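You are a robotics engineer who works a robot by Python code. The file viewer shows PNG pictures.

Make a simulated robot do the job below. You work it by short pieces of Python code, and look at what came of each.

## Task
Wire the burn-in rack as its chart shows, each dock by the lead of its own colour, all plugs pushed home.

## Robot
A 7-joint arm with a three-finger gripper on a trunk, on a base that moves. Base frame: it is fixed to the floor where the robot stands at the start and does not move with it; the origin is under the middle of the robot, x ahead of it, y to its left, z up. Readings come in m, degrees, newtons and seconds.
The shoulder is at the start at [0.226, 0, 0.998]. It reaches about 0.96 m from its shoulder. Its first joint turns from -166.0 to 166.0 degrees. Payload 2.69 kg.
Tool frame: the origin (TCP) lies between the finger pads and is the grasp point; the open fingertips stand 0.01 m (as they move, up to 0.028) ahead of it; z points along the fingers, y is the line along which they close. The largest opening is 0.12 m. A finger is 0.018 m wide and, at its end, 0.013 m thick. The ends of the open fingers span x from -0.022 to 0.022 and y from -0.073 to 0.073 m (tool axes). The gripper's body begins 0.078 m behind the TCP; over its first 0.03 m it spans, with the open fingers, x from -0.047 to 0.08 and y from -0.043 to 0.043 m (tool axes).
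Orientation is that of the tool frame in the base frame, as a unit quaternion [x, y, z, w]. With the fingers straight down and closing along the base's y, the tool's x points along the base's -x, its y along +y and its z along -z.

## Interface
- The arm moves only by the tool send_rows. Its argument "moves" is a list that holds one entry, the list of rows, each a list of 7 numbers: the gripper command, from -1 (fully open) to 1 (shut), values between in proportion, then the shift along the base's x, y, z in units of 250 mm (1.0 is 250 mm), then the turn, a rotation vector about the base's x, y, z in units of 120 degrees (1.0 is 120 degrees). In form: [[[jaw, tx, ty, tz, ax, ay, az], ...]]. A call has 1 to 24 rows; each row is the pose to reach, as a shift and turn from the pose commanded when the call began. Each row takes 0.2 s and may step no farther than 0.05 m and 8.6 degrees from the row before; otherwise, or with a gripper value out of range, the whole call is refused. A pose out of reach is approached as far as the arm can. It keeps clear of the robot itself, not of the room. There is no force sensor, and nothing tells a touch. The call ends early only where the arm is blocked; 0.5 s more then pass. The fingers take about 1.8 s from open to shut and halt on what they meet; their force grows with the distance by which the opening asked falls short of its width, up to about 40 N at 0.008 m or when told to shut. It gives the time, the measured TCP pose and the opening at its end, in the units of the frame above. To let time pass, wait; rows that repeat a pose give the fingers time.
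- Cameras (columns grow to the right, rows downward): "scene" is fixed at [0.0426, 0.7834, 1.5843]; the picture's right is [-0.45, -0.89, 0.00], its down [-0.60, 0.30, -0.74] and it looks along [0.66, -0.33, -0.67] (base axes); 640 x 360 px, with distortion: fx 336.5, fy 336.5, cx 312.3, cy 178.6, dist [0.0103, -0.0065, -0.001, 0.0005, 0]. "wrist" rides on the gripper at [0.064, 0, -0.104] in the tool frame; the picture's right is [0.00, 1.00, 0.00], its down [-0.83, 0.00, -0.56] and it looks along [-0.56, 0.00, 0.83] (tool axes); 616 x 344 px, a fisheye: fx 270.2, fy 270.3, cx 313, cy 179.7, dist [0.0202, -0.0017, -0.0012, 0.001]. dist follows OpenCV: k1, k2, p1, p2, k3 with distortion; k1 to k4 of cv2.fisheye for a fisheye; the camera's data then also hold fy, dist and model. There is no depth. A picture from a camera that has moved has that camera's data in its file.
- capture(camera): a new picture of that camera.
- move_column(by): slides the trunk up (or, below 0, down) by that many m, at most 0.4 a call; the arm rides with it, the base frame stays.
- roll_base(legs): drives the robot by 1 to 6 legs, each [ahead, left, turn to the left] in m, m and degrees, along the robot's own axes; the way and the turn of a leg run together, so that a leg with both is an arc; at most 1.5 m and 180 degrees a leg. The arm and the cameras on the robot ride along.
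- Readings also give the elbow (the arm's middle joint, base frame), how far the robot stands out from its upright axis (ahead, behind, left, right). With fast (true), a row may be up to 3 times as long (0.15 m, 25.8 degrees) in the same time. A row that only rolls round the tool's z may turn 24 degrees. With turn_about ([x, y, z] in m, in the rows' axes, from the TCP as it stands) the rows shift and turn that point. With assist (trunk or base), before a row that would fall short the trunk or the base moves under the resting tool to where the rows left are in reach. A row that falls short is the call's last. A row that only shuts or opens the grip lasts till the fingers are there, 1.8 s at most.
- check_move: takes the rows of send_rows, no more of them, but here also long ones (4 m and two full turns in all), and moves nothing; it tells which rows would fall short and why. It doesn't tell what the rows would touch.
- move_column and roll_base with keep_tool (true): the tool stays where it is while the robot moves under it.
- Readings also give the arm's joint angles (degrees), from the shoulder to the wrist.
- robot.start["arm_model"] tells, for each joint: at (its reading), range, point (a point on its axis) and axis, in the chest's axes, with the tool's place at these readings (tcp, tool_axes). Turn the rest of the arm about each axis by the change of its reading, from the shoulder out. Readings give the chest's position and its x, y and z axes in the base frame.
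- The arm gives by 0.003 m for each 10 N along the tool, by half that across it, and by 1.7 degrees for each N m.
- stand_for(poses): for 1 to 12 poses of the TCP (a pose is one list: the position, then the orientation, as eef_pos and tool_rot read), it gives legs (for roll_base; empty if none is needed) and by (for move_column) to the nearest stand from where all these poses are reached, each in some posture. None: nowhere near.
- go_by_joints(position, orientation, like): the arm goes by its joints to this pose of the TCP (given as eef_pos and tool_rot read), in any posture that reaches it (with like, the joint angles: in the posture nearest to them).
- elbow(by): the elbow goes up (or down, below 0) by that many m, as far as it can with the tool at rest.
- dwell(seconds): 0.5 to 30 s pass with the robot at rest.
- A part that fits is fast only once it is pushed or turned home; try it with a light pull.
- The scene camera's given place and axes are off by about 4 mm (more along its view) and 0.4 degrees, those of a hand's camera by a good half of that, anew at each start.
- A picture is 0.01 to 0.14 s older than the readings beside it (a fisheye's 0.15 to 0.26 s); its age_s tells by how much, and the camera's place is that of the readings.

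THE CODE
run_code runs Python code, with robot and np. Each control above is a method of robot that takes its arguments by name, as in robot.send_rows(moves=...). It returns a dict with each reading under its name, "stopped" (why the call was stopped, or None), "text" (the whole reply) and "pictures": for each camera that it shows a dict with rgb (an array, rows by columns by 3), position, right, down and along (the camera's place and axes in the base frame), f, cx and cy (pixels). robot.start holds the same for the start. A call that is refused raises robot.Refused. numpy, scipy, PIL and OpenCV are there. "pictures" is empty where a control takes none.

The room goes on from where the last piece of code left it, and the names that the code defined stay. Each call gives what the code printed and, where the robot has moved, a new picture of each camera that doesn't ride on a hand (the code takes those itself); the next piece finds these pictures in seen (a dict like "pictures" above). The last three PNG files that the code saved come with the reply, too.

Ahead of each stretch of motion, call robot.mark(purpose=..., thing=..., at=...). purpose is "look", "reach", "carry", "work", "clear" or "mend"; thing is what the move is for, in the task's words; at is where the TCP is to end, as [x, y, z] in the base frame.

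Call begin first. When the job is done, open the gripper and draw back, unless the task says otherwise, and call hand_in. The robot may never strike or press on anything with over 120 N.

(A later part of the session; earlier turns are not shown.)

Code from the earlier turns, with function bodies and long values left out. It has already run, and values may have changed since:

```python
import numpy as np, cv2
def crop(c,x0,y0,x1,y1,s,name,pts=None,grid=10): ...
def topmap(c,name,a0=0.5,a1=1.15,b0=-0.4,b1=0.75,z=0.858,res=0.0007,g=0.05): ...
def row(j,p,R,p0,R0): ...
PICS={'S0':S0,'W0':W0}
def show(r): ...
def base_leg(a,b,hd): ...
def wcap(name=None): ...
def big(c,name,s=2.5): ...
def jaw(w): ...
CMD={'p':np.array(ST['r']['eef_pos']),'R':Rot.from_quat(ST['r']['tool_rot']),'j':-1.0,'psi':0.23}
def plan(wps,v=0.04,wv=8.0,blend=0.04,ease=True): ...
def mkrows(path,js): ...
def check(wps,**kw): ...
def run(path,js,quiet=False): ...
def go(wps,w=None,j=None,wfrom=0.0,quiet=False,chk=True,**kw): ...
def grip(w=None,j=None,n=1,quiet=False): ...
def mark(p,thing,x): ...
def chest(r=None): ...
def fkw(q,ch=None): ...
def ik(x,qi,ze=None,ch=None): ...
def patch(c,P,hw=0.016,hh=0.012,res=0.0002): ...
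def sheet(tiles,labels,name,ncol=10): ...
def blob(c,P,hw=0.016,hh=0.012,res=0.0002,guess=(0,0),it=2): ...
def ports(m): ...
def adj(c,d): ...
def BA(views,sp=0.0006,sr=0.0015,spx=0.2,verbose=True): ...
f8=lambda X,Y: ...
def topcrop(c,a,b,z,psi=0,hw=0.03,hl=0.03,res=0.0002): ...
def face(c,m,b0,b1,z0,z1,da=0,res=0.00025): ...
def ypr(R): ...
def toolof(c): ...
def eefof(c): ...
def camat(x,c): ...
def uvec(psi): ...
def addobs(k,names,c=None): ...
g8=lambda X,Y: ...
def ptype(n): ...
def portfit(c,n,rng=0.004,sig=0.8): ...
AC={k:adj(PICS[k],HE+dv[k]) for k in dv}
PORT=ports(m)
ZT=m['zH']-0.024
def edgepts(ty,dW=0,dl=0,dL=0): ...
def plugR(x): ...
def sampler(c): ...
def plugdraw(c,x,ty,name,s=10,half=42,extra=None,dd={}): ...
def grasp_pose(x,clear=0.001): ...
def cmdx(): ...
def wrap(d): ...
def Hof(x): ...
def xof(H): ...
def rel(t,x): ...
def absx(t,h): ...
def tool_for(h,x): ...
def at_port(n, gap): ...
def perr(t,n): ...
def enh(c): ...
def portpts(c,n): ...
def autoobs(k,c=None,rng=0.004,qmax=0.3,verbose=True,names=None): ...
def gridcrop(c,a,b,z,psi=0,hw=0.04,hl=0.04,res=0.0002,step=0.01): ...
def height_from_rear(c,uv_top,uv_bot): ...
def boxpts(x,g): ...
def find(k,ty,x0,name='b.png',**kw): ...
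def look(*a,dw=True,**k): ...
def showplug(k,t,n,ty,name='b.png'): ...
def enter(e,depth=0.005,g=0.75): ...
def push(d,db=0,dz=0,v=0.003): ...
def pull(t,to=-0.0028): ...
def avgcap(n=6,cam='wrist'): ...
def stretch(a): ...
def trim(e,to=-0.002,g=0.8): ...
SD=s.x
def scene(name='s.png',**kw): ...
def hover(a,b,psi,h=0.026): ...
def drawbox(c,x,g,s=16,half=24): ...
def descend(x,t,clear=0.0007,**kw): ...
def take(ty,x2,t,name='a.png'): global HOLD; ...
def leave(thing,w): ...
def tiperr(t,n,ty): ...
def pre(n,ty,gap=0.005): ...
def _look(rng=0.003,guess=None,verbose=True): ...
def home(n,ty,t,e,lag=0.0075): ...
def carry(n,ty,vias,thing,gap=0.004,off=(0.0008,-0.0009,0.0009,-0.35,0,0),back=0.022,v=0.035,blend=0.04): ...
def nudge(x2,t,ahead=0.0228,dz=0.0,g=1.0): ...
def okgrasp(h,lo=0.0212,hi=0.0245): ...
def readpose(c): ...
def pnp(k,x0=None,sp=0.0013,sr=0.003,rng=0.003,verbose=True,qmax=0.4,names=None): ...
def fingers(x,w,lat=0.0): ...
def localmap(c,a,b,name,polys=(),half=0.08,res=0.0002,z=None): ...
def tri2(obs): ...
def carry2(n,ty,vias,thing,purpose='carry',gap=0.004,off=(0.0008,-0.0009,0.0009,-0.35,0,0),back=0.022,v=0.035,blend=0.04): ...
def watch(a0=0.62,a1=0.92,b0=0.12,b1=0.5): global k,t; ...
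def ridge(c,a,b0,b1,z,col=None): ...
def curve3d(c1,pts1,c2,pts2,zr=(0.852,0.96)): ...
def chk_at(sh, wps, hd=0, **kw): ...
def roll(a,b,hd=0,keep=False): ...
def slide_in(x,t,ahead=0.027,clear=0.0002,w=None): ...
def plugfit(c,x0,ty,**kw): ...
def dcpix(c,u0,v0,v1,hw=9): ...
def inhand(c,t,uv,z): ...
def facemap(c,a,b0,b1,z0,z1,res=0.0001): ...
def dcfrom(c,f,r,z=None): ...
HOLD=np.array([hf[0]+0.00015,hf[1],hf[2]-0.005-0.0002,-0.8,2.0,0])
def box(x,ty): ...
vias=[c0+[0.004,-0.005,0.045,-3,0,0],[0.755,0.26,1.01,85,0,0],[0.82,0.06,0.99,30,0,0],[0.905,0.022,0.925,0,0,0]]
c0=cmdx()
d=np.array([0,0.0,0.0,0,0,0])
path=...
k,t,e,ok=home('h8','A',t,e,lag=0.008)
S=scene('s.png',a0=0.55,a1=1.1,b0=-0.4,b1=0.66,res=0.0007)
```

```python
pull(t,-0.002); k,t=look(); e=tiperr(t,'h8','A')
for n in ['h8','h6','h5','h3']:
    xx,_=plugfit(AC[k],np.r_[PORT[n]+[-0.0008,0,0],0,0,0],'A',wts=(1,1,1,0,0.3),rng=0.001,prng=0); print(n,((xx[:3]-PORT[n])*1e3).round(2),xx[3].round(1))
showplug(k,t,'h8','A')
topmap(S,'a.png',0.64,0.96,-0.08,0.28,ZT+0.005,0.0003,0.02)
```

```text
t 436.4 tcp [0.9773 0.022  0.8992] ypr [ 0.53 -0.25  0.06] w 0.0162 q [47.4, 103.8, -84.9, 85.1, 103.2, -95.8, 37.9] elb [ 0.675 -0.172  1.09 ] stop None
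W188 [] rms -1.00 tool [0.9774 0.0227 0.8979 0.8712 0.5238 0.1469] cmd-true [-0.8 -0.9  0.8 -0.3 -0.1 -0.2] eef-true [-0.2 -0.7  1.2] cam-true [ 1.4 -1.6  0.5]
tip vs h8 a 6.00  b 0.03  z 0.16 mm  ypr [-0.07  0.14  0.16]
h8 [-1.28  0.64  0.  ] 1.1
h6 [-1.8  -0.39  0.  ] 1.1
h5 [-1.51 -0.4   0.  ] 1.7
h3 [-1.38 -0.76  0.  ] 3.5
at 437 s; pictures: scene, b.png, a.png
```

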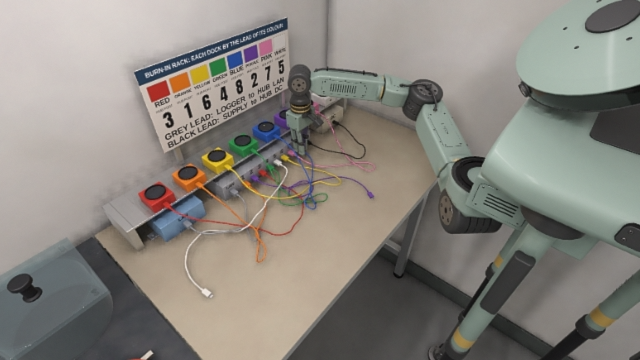

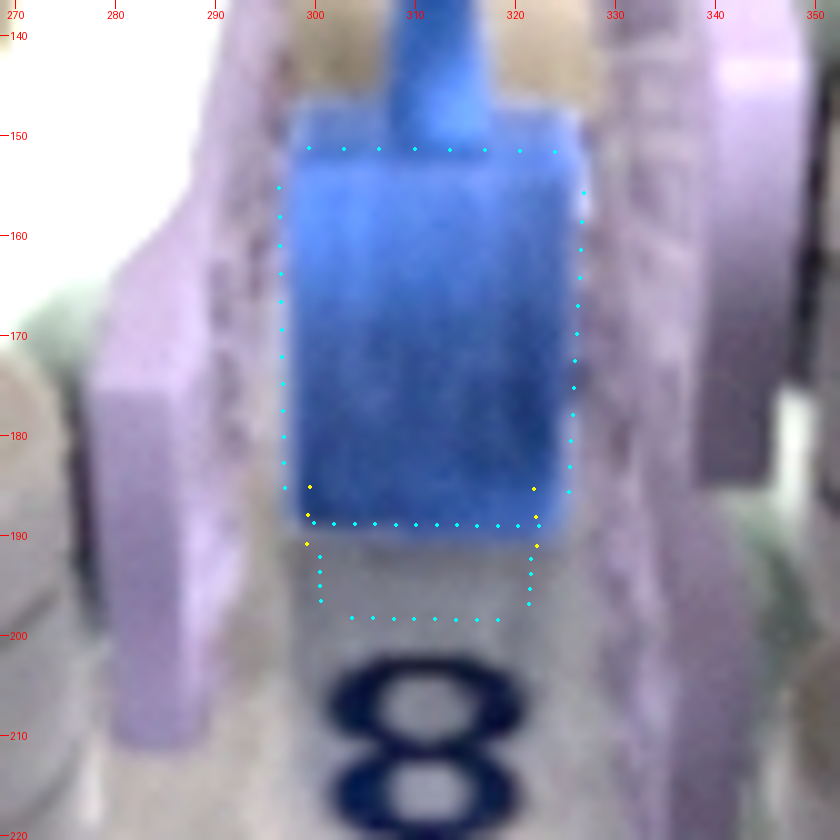

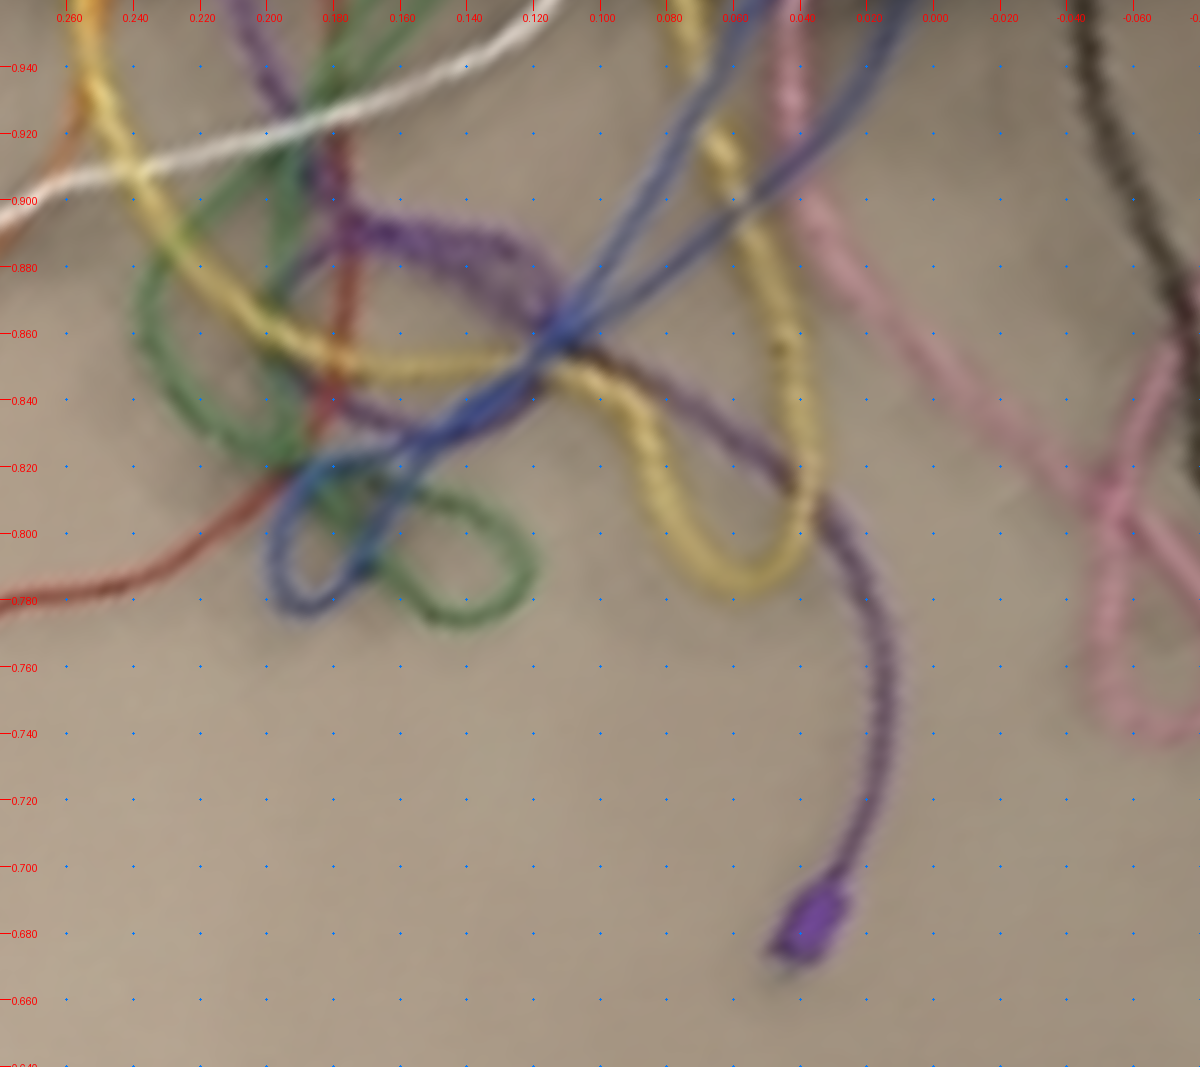

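```python
XF=-0.0226
Hv=hover(0.674,0.044,148,h=0.028); c0=cmdx()
wps=[c0+[-0.006,0,0.05,0,0,0],[0.86,0.0,0.975,50,0,0],Hv+[0.035,-0.005,0.035,-20,0,0],Hv]
tx=check(wps+[Hv-[0,0,0.028,0,0,0]],v=0.045,blend=0.04); print(tx[:300])
if 'every row is in reach' in tx:
    c0=leave('blue lead, big plug',0.022)
    mark('reach','purple lead, small plug',hover(0.674,0.044,148,h=0))
    go(wps,w=0.022,wfrom=0.3,v=0.045,blend=0.04)
    k,t=look(); big(PICS[k],'a.png'); x=find(k,'C',[0.674,0.044,148],rng=0.005,prng=6)
```

```text
every row is in reach
t 442.1 tcp [0.6941 0.0316 0.9056] ypr [148.05   0.23  -0.02] w 0.022 q [78.5, 101.2, -64.7, 139.7, 116.4, -97.1, -83.1] elb [ 0.513 -0.276  1.079] stop None
W189 [] rms -1.00 tool [  0.6933   0.0334   0.9046 148.1613  -0.1089   0.1959] cmd-true [-0.4 -1.8  1.7 -0.2  0.1 -0.2] eef-true [ 0.7 -1.8  1. ] cam-true [ 0.5 -0.5  0.6]
plug [  0.679    0.04     0.8555 150.5995   0.       0.    ] in hand mm [ 15.66   1.79 -48.98] [ 2.44  0.1  -0.2 ]
at 443 s; pictures: scene, a.png, b.png
```

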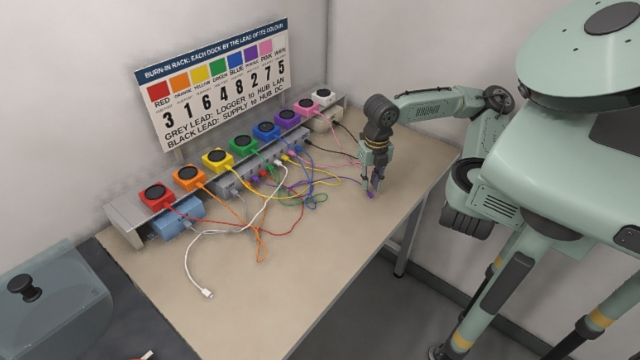

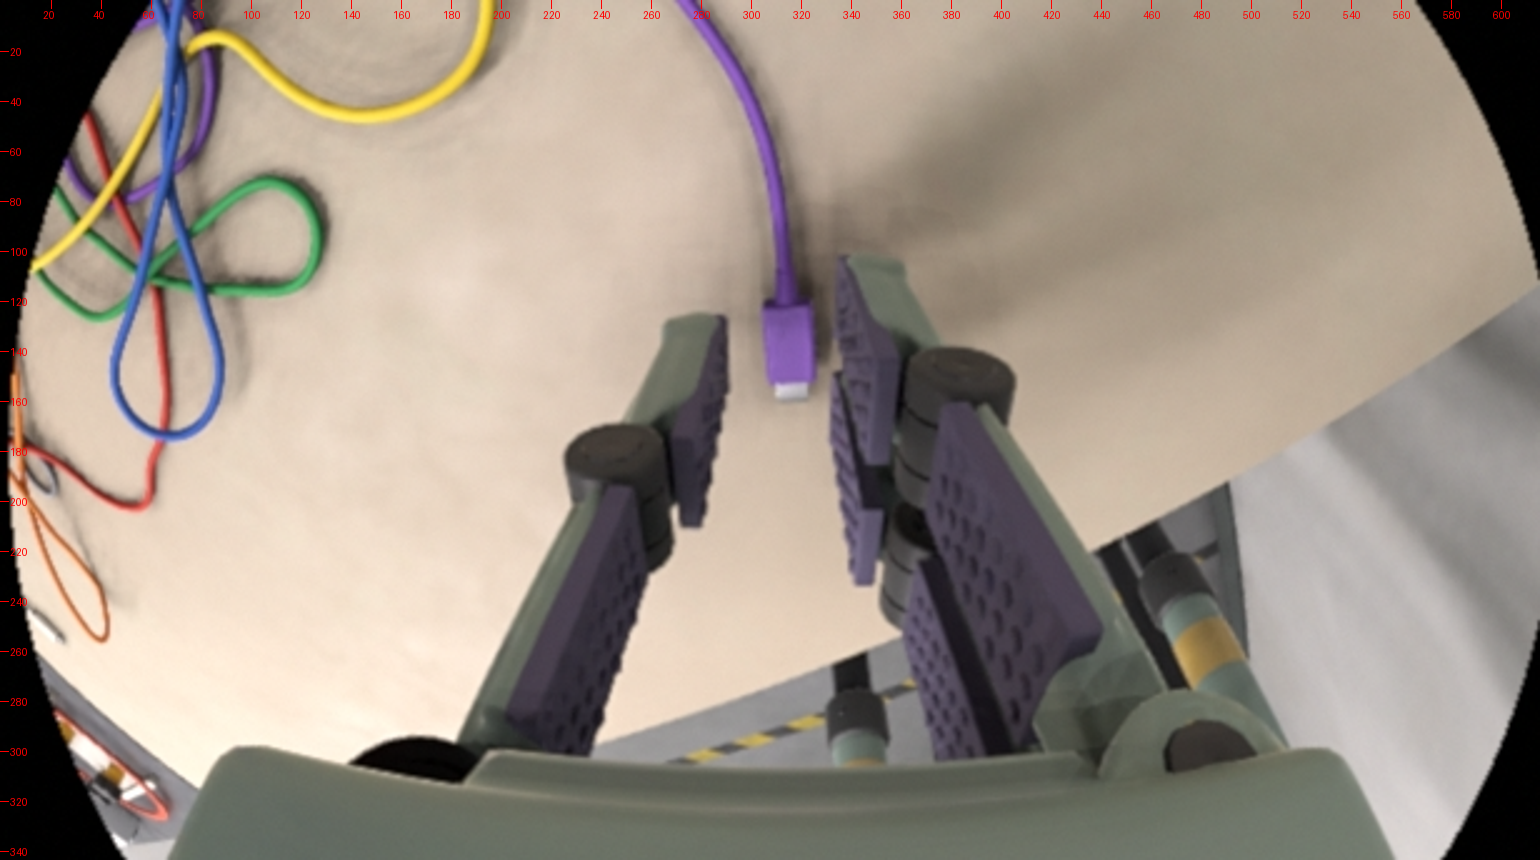

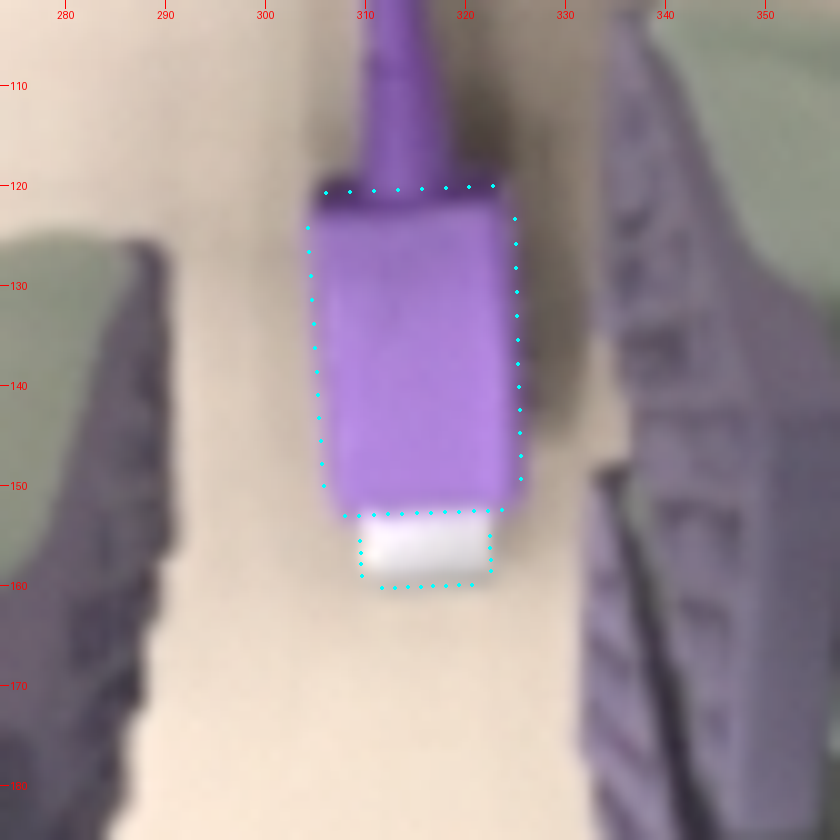

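```python
tt=t.copy(); c0=cmdx(); tt[:2]=0.5*(t[:2]+c0[:2]-np.array([0.0006,-0.0012]))
e1,e2=uvec(x[3]); xs=x.copy(); xs[:2]-=0.0005*e1[:2]
descend(xs,tt,clear=0.0003)
k,t=look(); x2=find(k,'C',[x[0],x[1],x[3]],rng=0.002,prng=2); h=rel(t,x2); print(okgrasp(h))
if okgrasp(h): k,t=take('C',x2,t); print(HOLD)
```

```text
t 443.6 tcp [0.6997 0.0258 0.8804] ypr [150.46   0.     0.  ] w 0.022 q [78.3, 98.4, -69.0, 140.4, 111.6, -96.5, -86.1] elb [ 0.514 -0.279  1.064] stop None
W190 [] rms -1.00 tool [  0.6987   0.028    0.8799 150.8579  -0.0029   0.0874] cmd-true [ 0.3 -1.3  0.1 -0.4  0.  -0.1] eef-true [ 0.3 -1.1  1.5] cam-true [ 0.9 -1.2  0.1]
plug [  0.6783   0.0392   0.8555 151.3869   0.       0.    ] in hand mm [ 23.34   0.11 -24.31] [ 0.53  0.   -0.09]
True
t 445.1 tcp [0.699  0.0269 0.8814] ypr [150.58   0.11  -0.01] w 0.0131 q [78.5, 98.4, -68.8, 140.6, 111.7, -96.6, -86.1] elb [ 0.515 -0.28   1.062] stop None
W191 [] rms -1.00 tool [  0.6987   0.028    0.8799 150.8609  -0.0026   0.0818] cmd-true [ 0.3 -1.3  0.1 -0.4  0.  -0.1] eef-true [ 0.3 -1.1  1.5] cam-true [ 1.  -1.2  0.1]
plug [  0.6795   0.0402   0.8555 149.7279   0.       0.    ] in hand mm [ 22.72  -1.3  -24.31] [-1.13  0.   -0.08]
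size-based dz mm -0.46
[ 0.02272476 -0.00130071 -0.02430511 -1.13298437  0.0042504   0.        ]
at 445 s; pictures: scene, b.png, a.png
```

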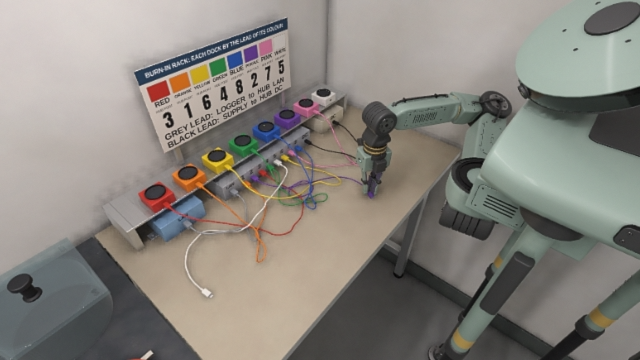

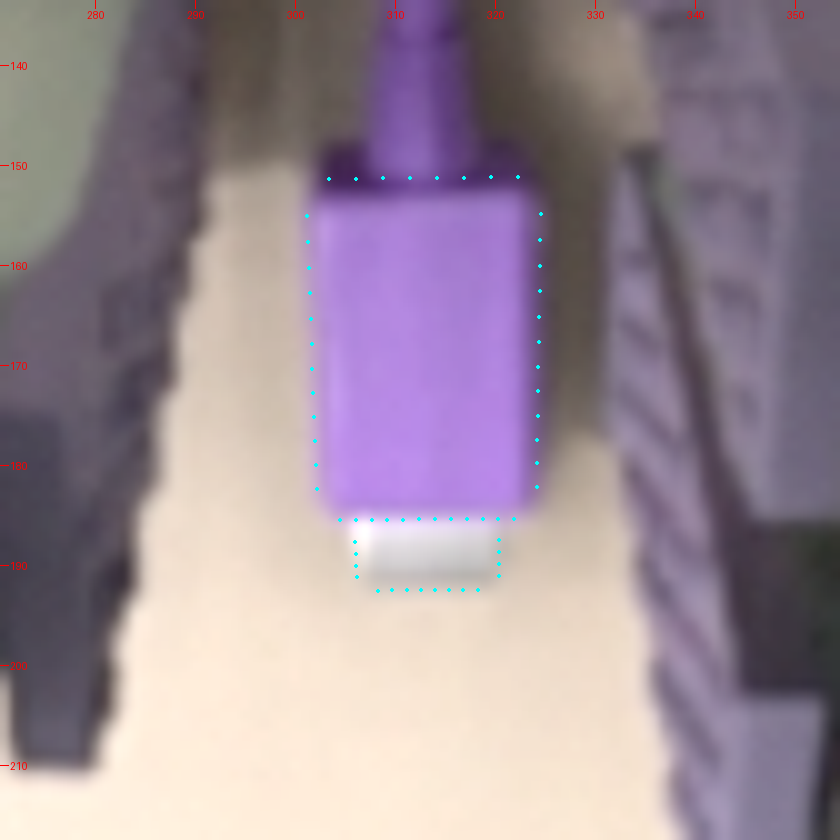

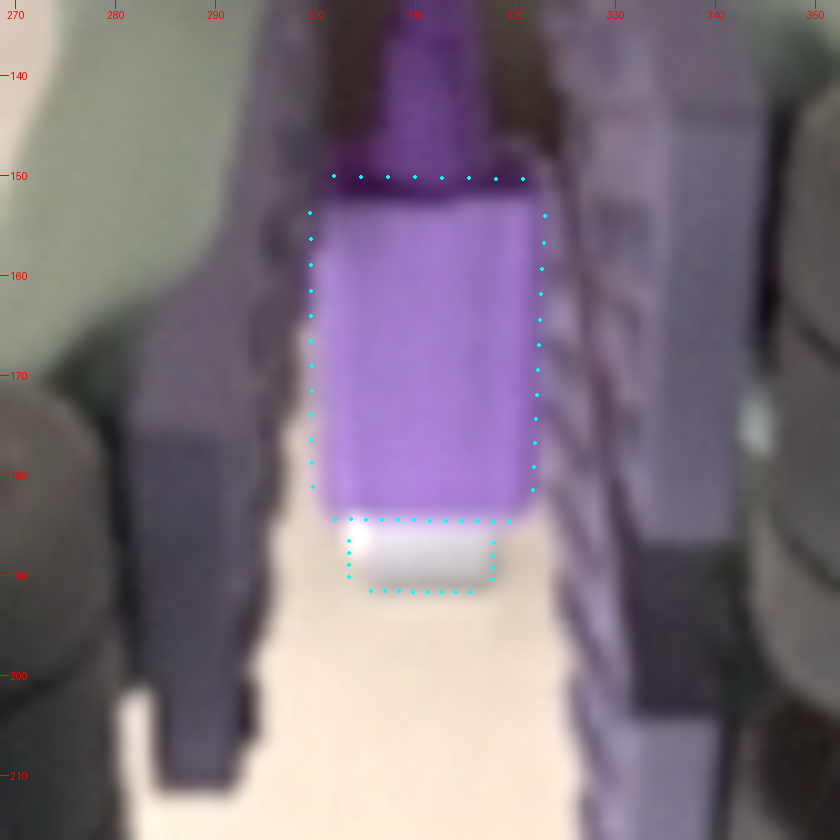

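```python
grip(w=0.017,quiet=True)
go([cmdx()+[0,0,-0.0015,0,0,0]],v=0.003,ease=False,chk=False)
k,t=look(); x2=find(k,'C',[0.6795,0.0402,149.7],rng=0.001,prng=2); h=rel(t,x2)
if okgrasp(h) and h[2]>-0.0236: k,t=take('C',x2,t); print(HOLD)
```

```text
t 446.2 tcp [0.6988 0.027  0.8785] ypr [150.58   0.11  -0.01] w 0.0176 q [78.5, 98.3, -69.1, 140.8, 111.4, -96.4, -85.9] elb [ 0.515 -0.281  1.062] stop None
W192 [] rms -1.00 tool [  0.6978   0.0291   0.8777 150.8811   0.0368   0.0902] cmd-true [ 1.2 -2.4  0.8 -0.4 -0.  -0.1] eef-true [ 1.1 -2.1  1. ] cam-true [ 0.1 -0.2  0.7]
plug [  0.6788   0.0398   0.8555 151.6448   0.       0.    ] in hand mm [ 21.84  -0.1  -22.17] [ 0.76 -0.04 -0.09]
t 447.7 tcp [0.6989 0.027  0.8787] ypr [150.58   0.11  -0.01] w 0.0129 q [78.5, 98.3, -69.1, 140.8, 111.4, -96.4, -85.9] elb [ 0.515 -0.281  1.062] stop None
W193 [] rms -1.00 tool [  0.6978   0.0291   0.8777 150.8799   0.0335   0.0922] cmd-true [ 1.2 -2.4  0.8 -0.4 -0.  -0.1] eef-true [ 1.1 -2.1  1. ] cam-true [ 0.1 -0.2  0.7]
plug [  0.6792   0.041    0.8555 149.0634   0.       0.    ] in hand mm [ 22.    -1.4  -22.16] [-1.82 -0.03 -0.09]
size-based dz mm -1.18
[ 0.02200068 -0.00139632 -0.02215891 -1.8166011  -0.03057053  0.        ]
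at 448 s; pictures: scene, b.png, a.png
```

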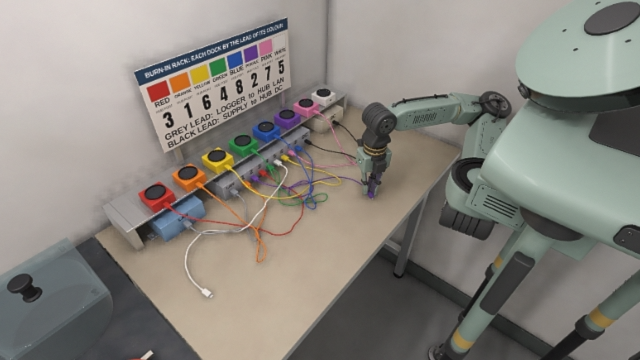

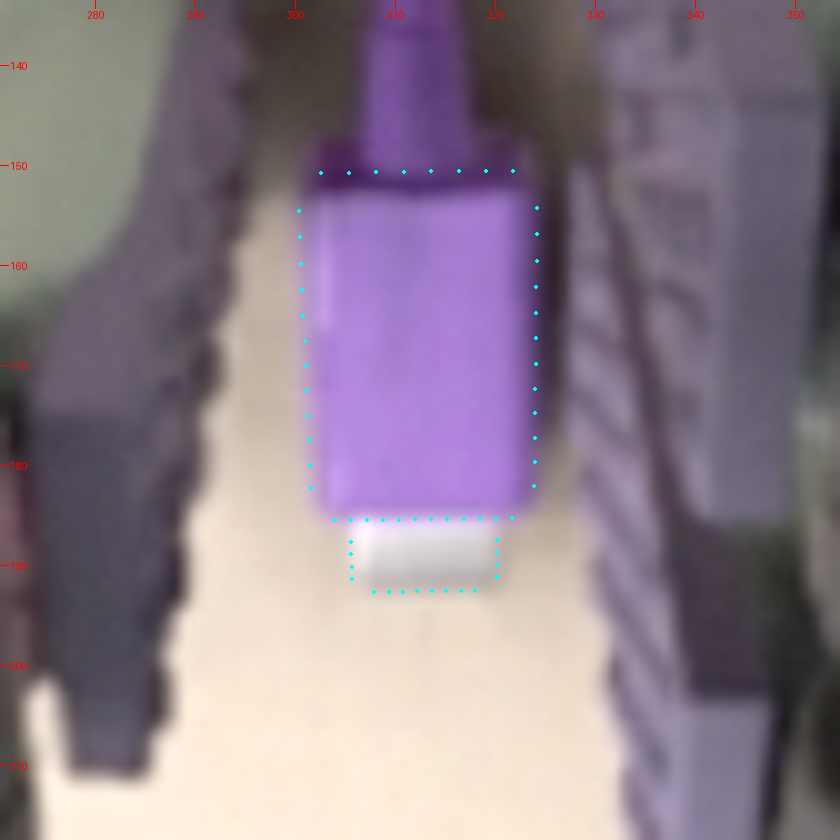

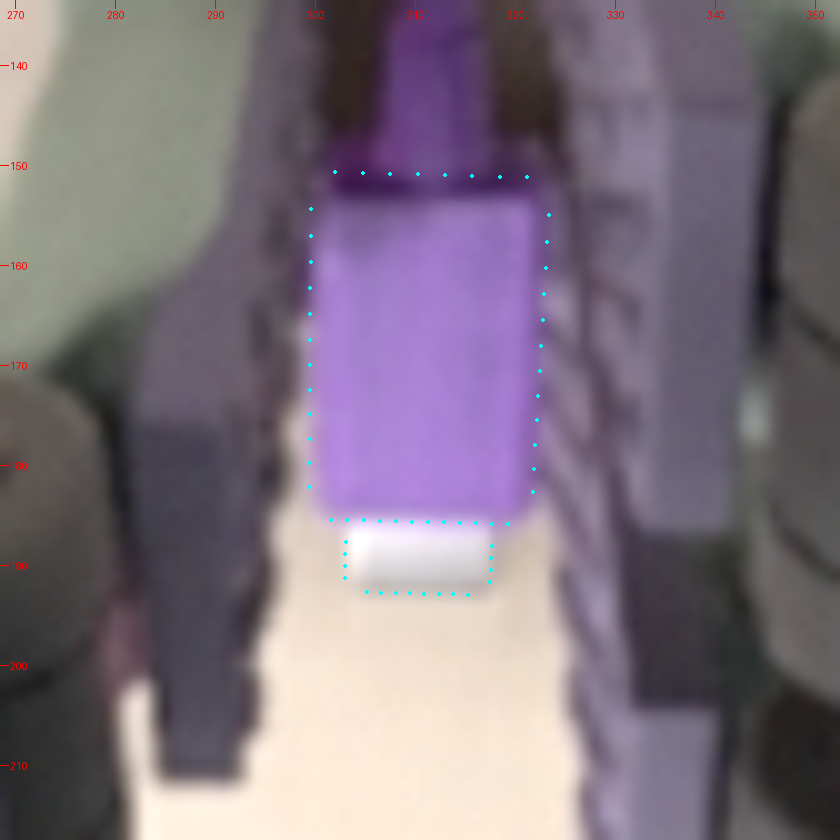

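```python
HOLD[3]=-1.4
c0=cmdx()
vias=[c0+[0.012,-0.003,0.05,-5,0,0],[0.775,-0.01,1.0,95,0,0],[0.865,-0.02,1.01,30,0,0],[0.935,-0.010,0.985,0,0,0]]
k,t,e=carry('purple','C',vias,'purple lead, small plug to the purple dock',v=0.03)
S=scene('s.png',a0=0.55,a1=1.1,b0=-0.4,b1=0.66,res=0.0007)
```

```text
t 453.5 tcp [ 1.0029 -0.0088  0.9722] ypr [1.01 0.   0.  ] w 0.0129 q [44.5, 111.4, -86.0, 71.3, 109.3, -100.2, 27.8] elb [ 0.678 -0.153  1.134] stop None
W194 ['white'] rms 0.00 tool [ 1.0014 -0.0078  0.9713  1.3586  0.1781  0.1673] cmd-true [-0.7 -1.4  0.8 -0.3 -0.1 -0.2] eef-true [ 1.5 -1.4  0.7] cam-true [-0.4 -1.3  1.4]
tip vs purple a -2.40  b 0.51  z 0.13 mm  ypr [-0.04  0.14  0.17]
at 454 s; pictures: scene, b.png, c.png, s.png
```

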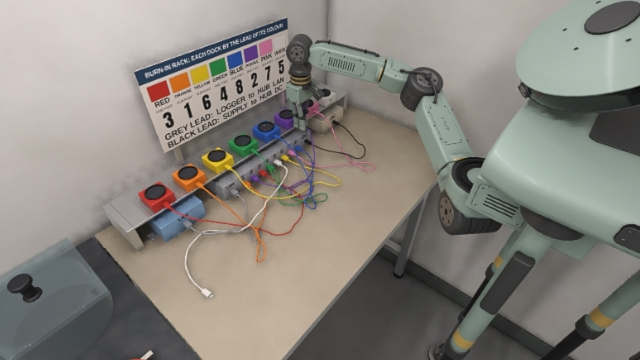

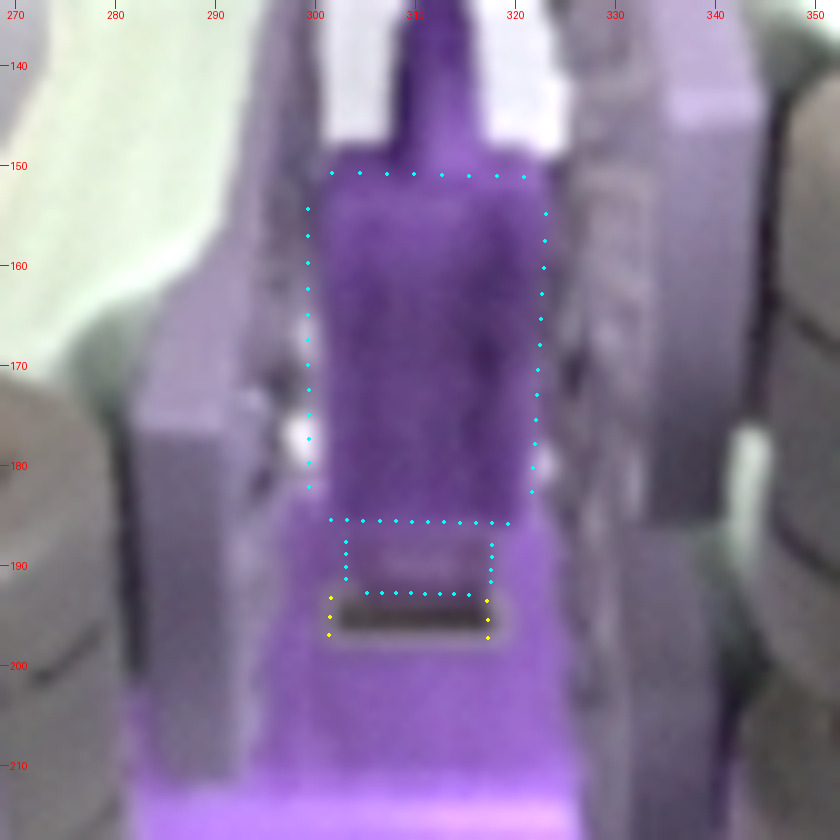

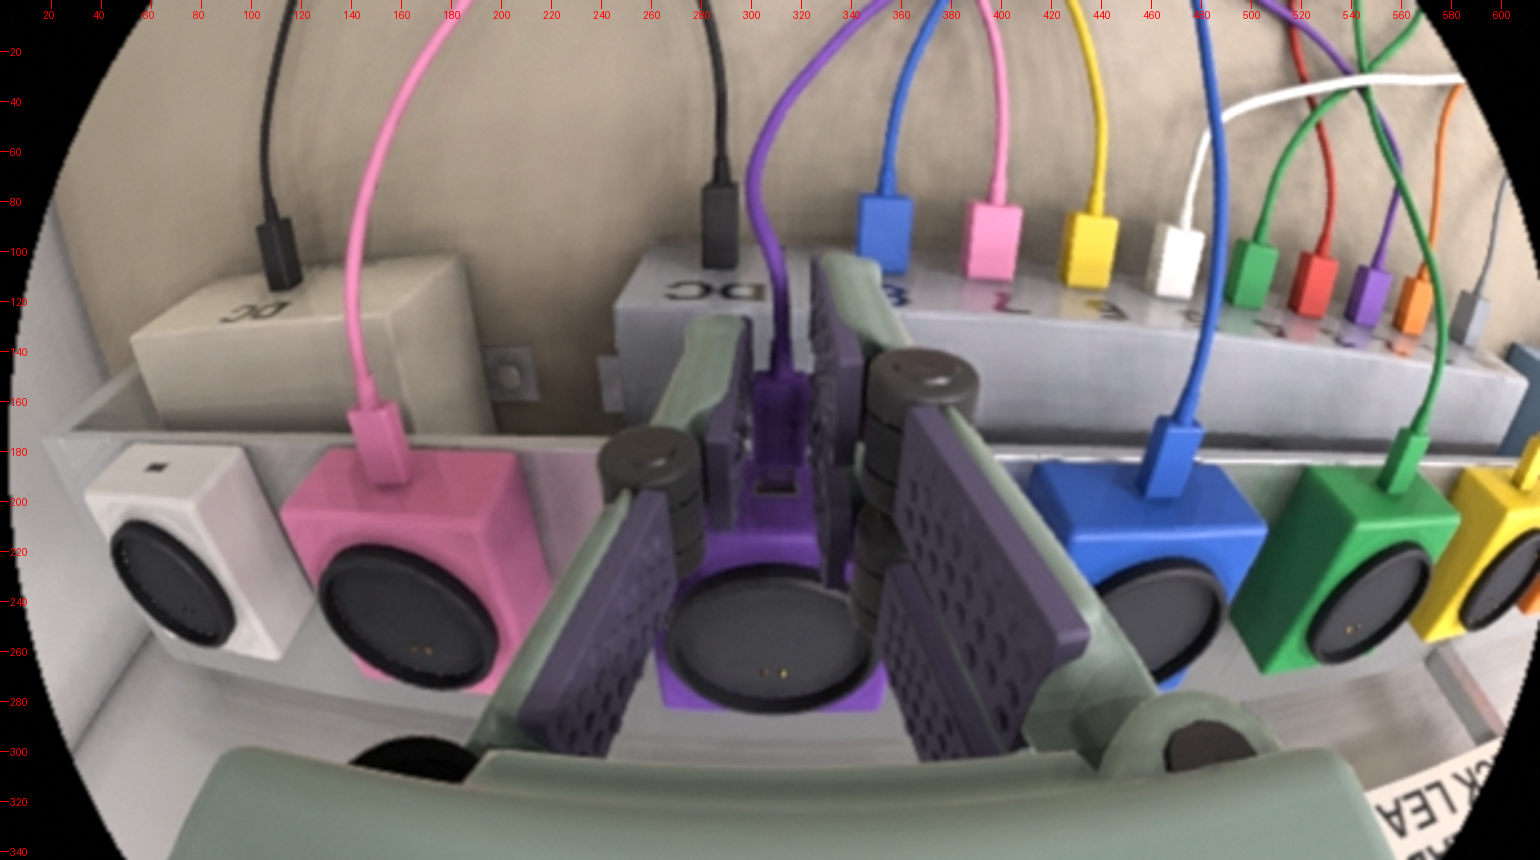

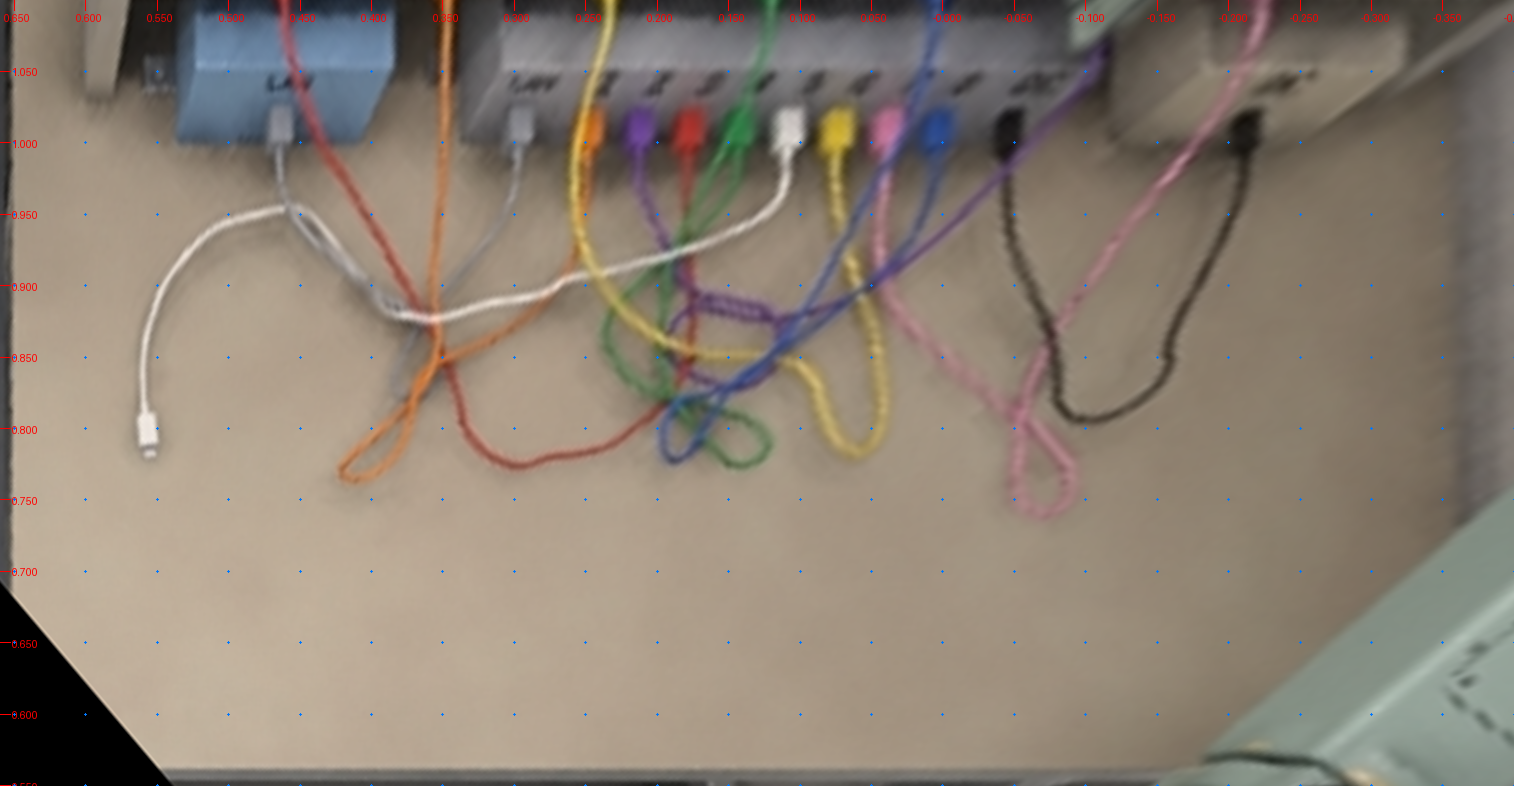

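```python
c0=cmdx(); d=np.array([0,0.0,-0.0001,0,0,0])
path=np.array([c0+d+[0.001,0,0,0,0,0],c0+d+[0.002,0,0,0,0,0],c0+d+[0.0035,0,0,0,0,0],c0+d+[0.005,0,0,0,0,0],c0+d+[0.0068,0,0,0,0,0]])
run(path,[CMD['j']]*len(path))
k,t=look(); e=tiperr(t,'purple','C'); showplug(k,t,'purple','C')
```

```text
t 455.2 tcp [ 1.0049 -0.0092  0.9723] ypr [1.01 0.31 0.18] w 0.0129 q [43.7, 111.1, -86.2, 69.8, 109.1, -100.7, 27.0] elb [ 0.682 -0.146  1.129] stop None
W195 ['white'] rms 0.00 tool [ 1.0047 -0.0083  0.9711  1.3793 -0.1743  0.2666] cmd-true [ 2.8 -0.9  1.  -0.3  0.2 -0.3] eef-true [ 0.2 -1.   1.2] cam-true [ 1.4 -0.9  0.3]
tip vs purple a 0.74  b 0.11  z -0.28 mm  ypr [-0.02 -0.21  0.26]
at 456 s; pictures: scene, b.png
```

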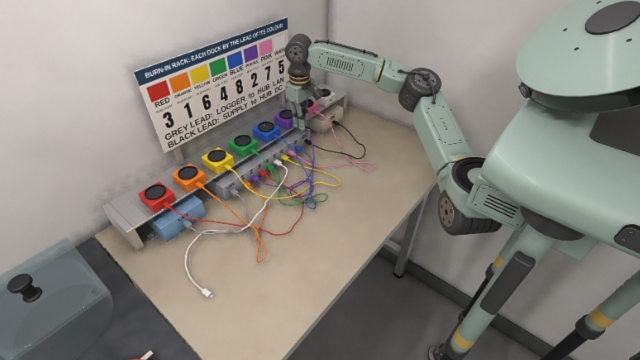

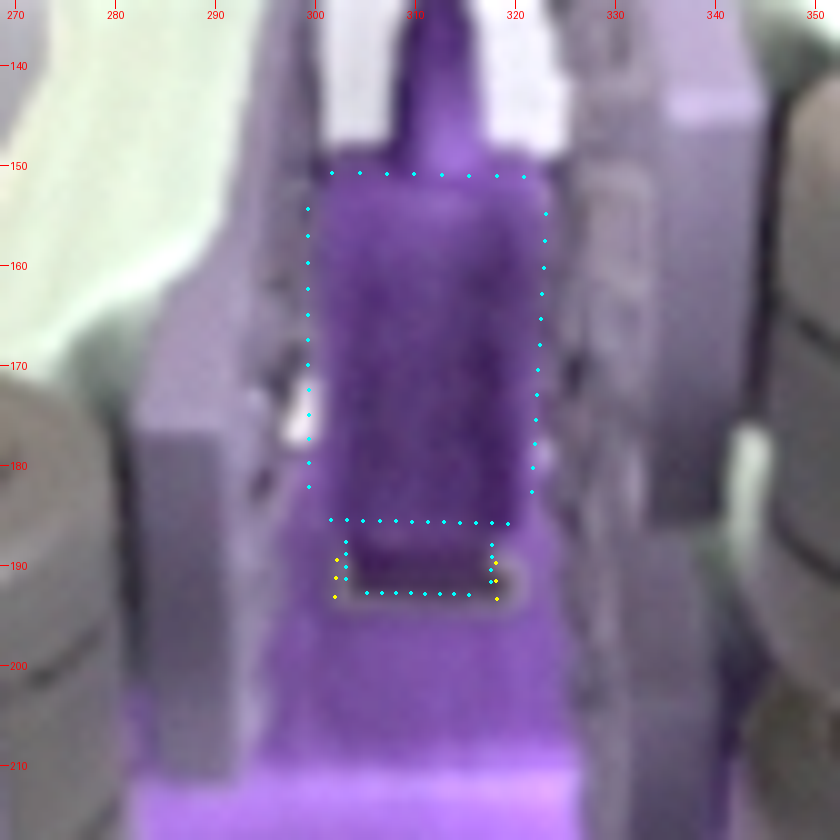

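```python
push(0.0018,0.0003,0.0004,v=0.002)
k,t=look(); e=tiperr(t,'purple','C'); showplug(k,t,'purple','C')
```

```text
t 456.1 tcp [ 1.0066 -0.009   0.972 ] ypr [1.01 0.56 0.12] w 0.0129 q [43.1, 111.1, -86.4, 68.9, 109.0, -101.2, 26.8] elb [ 0.682 -0.142  1.13 ] stop None
W196 ['white'] rms 0.00 tool [ 1.006  -0.0086  0.9709  1.3432 -0.4073  0.1736] cmd-true [ 3.3 -0.3  1.5 -0.3  0.4 -0.2] eef-true [ 0.5 -0.4  1.1] cam-true [ 0.5 -1.5 -0. ]
tip vs purple a 1.97  b -0.25  z -0.55 mm  ypr [-0.06 -0.44  0.16]
at 457 s; pictures: scene, b.png
```

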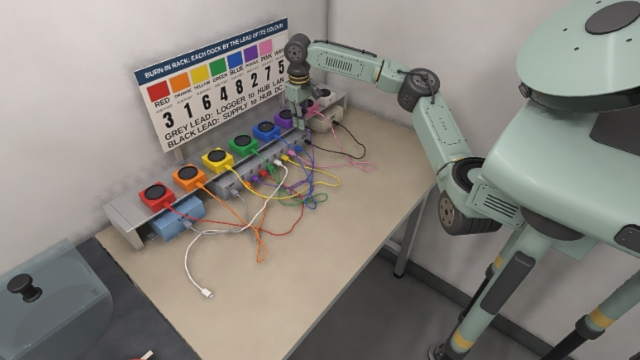

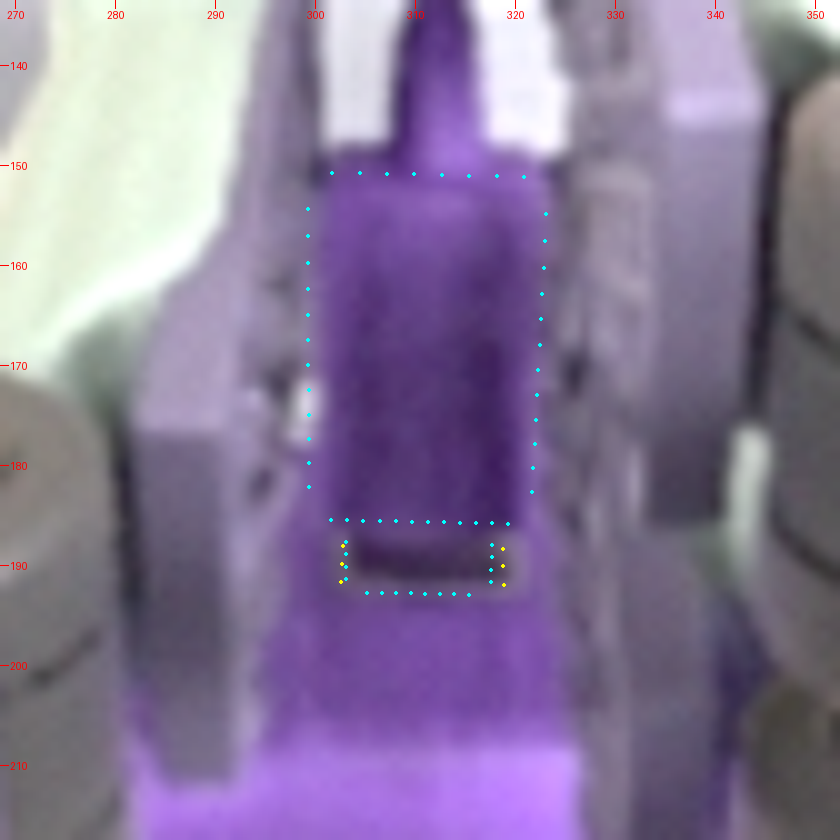

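```python
k,t,e,ok=home('purple','C',t,e,lag=0.008); big(PICS[k],'c.png')
S=scene('s.png',a0=0.70,a1=1.1,b0=-0.3,b1=0.66,res=0.00065)
```

```text
t 457.3 tcp [ 1.0096 -0.0094  0.9728] ypr [1.01 0.7  0.03] w 0.0129 q [42.2, 110.9, -86.6, 67.6, 108.7, -101.4, 26.4] elb [ 0.687 -0.141  1.131] stop None
advanced 3.1 mm
t 457.9 tcp [ 1.01   -0.0094  0.9731] ypr [1.12 1.37 0.18] w 0.0129 q [41.6, 110.8, -86.8, 66.5, 108.8, -102.1, 25.8] elb [ 0.689 -0.137  1.129] stop None
W197 ['white'] rms 0.00 tool [ 1.01   -0.008   0.9717  1.4639 -1.2412  0.2184] cmd-true [ 8.2 -0.9  0.7 -0.4  1.3 -0.2] eef-true [ 0.1 -1.5  1.4] cam-true [ 1.8 -0.6  0.5]
tip vs purple a 5.57  b 0.38  z -0.16 mm  ypr [ 0.06 -1.28  0.19]
t 459.3 tcp [ 1.0092 -0.0094  0.9723] ypr [ 1.01 -0.16  0.2 ] w 0.0129 q [43.3, 111.8, -87.1, 69.1, 109.6, -99.9, 26.6] elb [ 0.679 -0.143  1.132] stop None
W198 ['white'] rms 0.00 tool [ 1.0091 -0.008   0.9708  1.429   0.5516  0.2008] cmd-true [-1.6 -0.9  1.7 -0.4 -0.5 -0.2] eef-true [-0.  -1.5  1.5] cam-true [ 1.5 -0.7  0.2]
tip vs purple a 5.42  b 0.42  z -0.20 mm  ypr [0.03 0.52 0.21]
HOME and fast
at 460 s; pictures: scene, b.png, c.png, s.png
```

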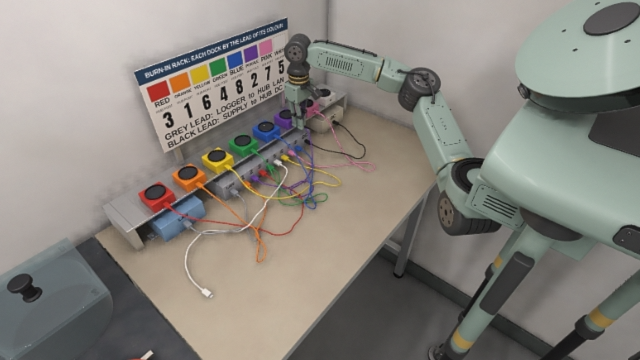

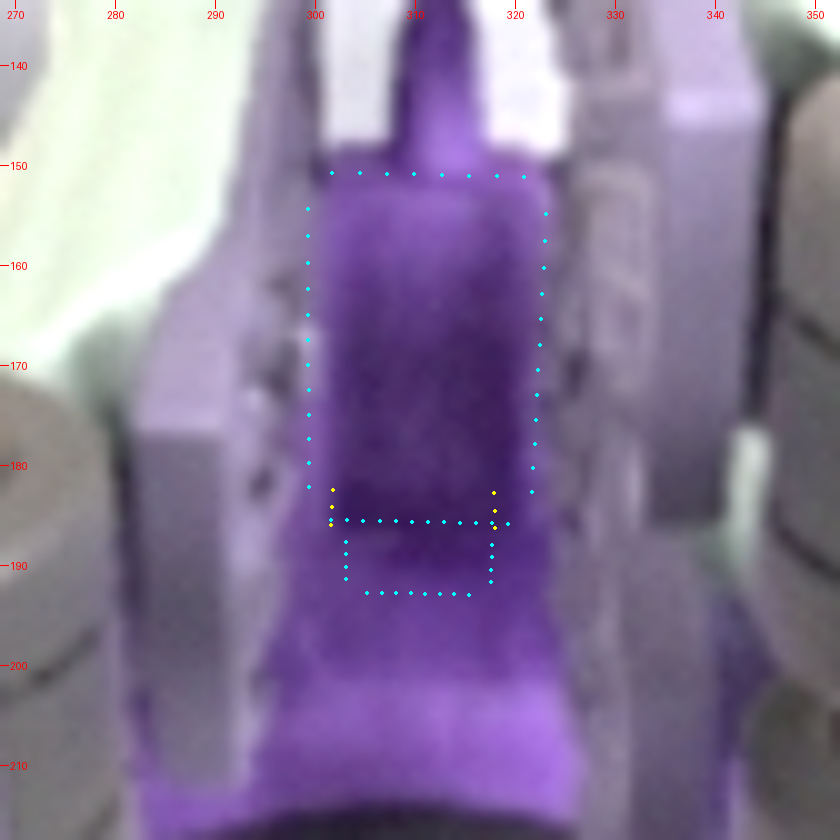

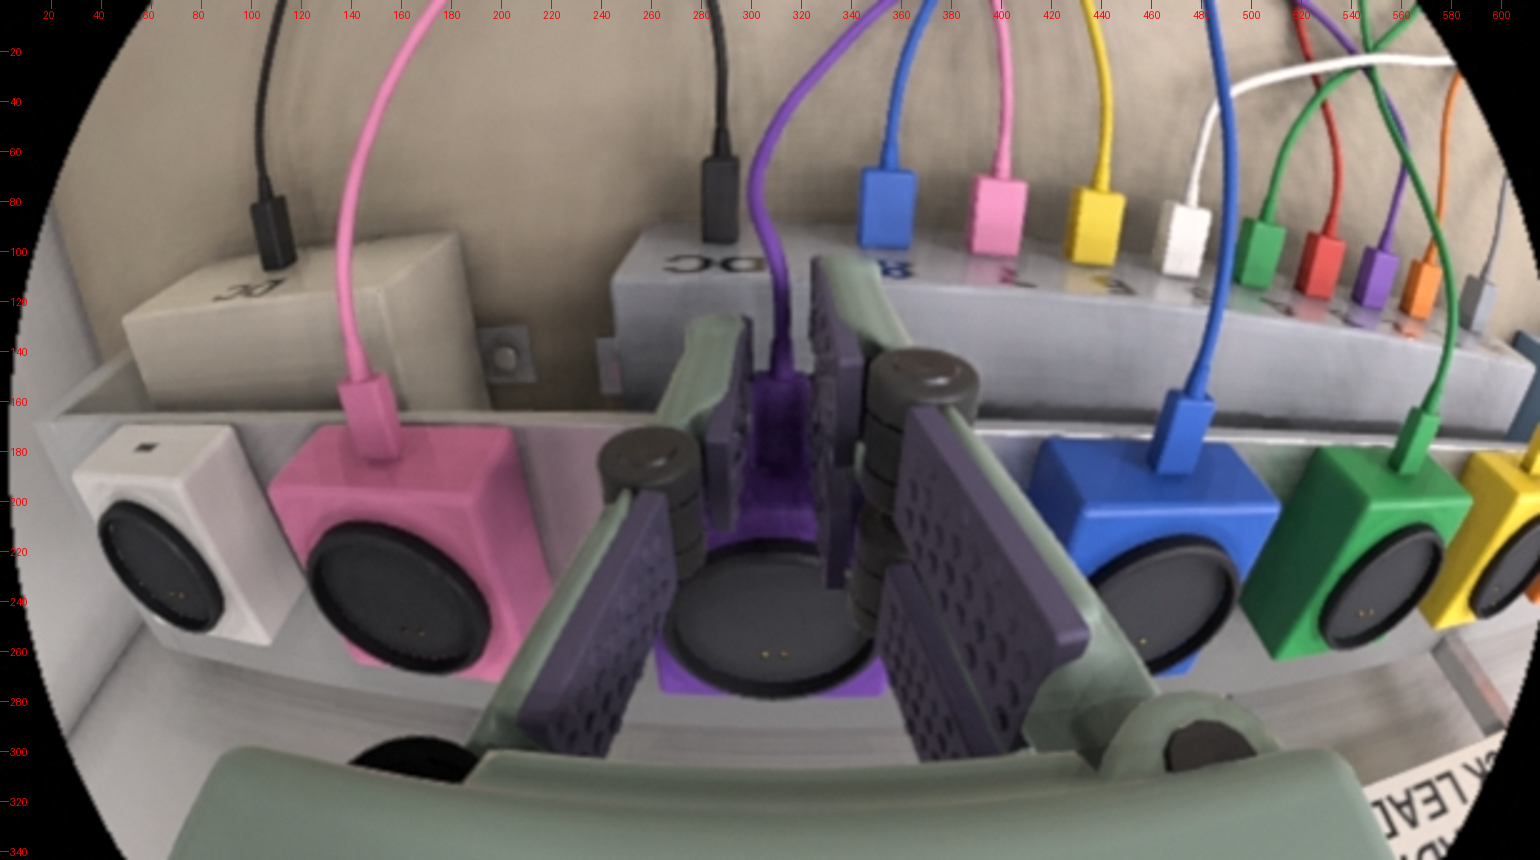

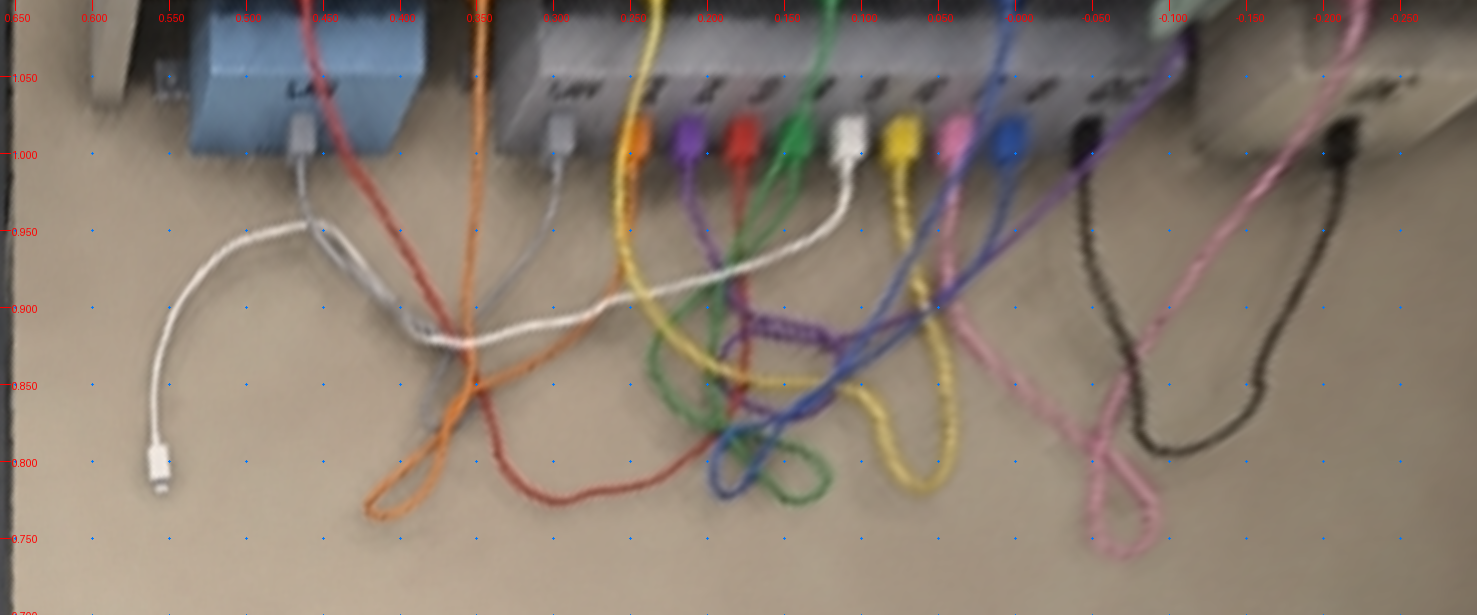

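```python
crop(enh(PICS['W159']),430,0,600,110,8,'a.png')
S=adj(avgcap(6,'scene'),SD); crop(S,175,190,290,275,12,'b.png')
print(list(PICS)[-3:])
```

```text
['W196', 'W197', 'W198']
at 460 s; pictures: a.png, b.png
```

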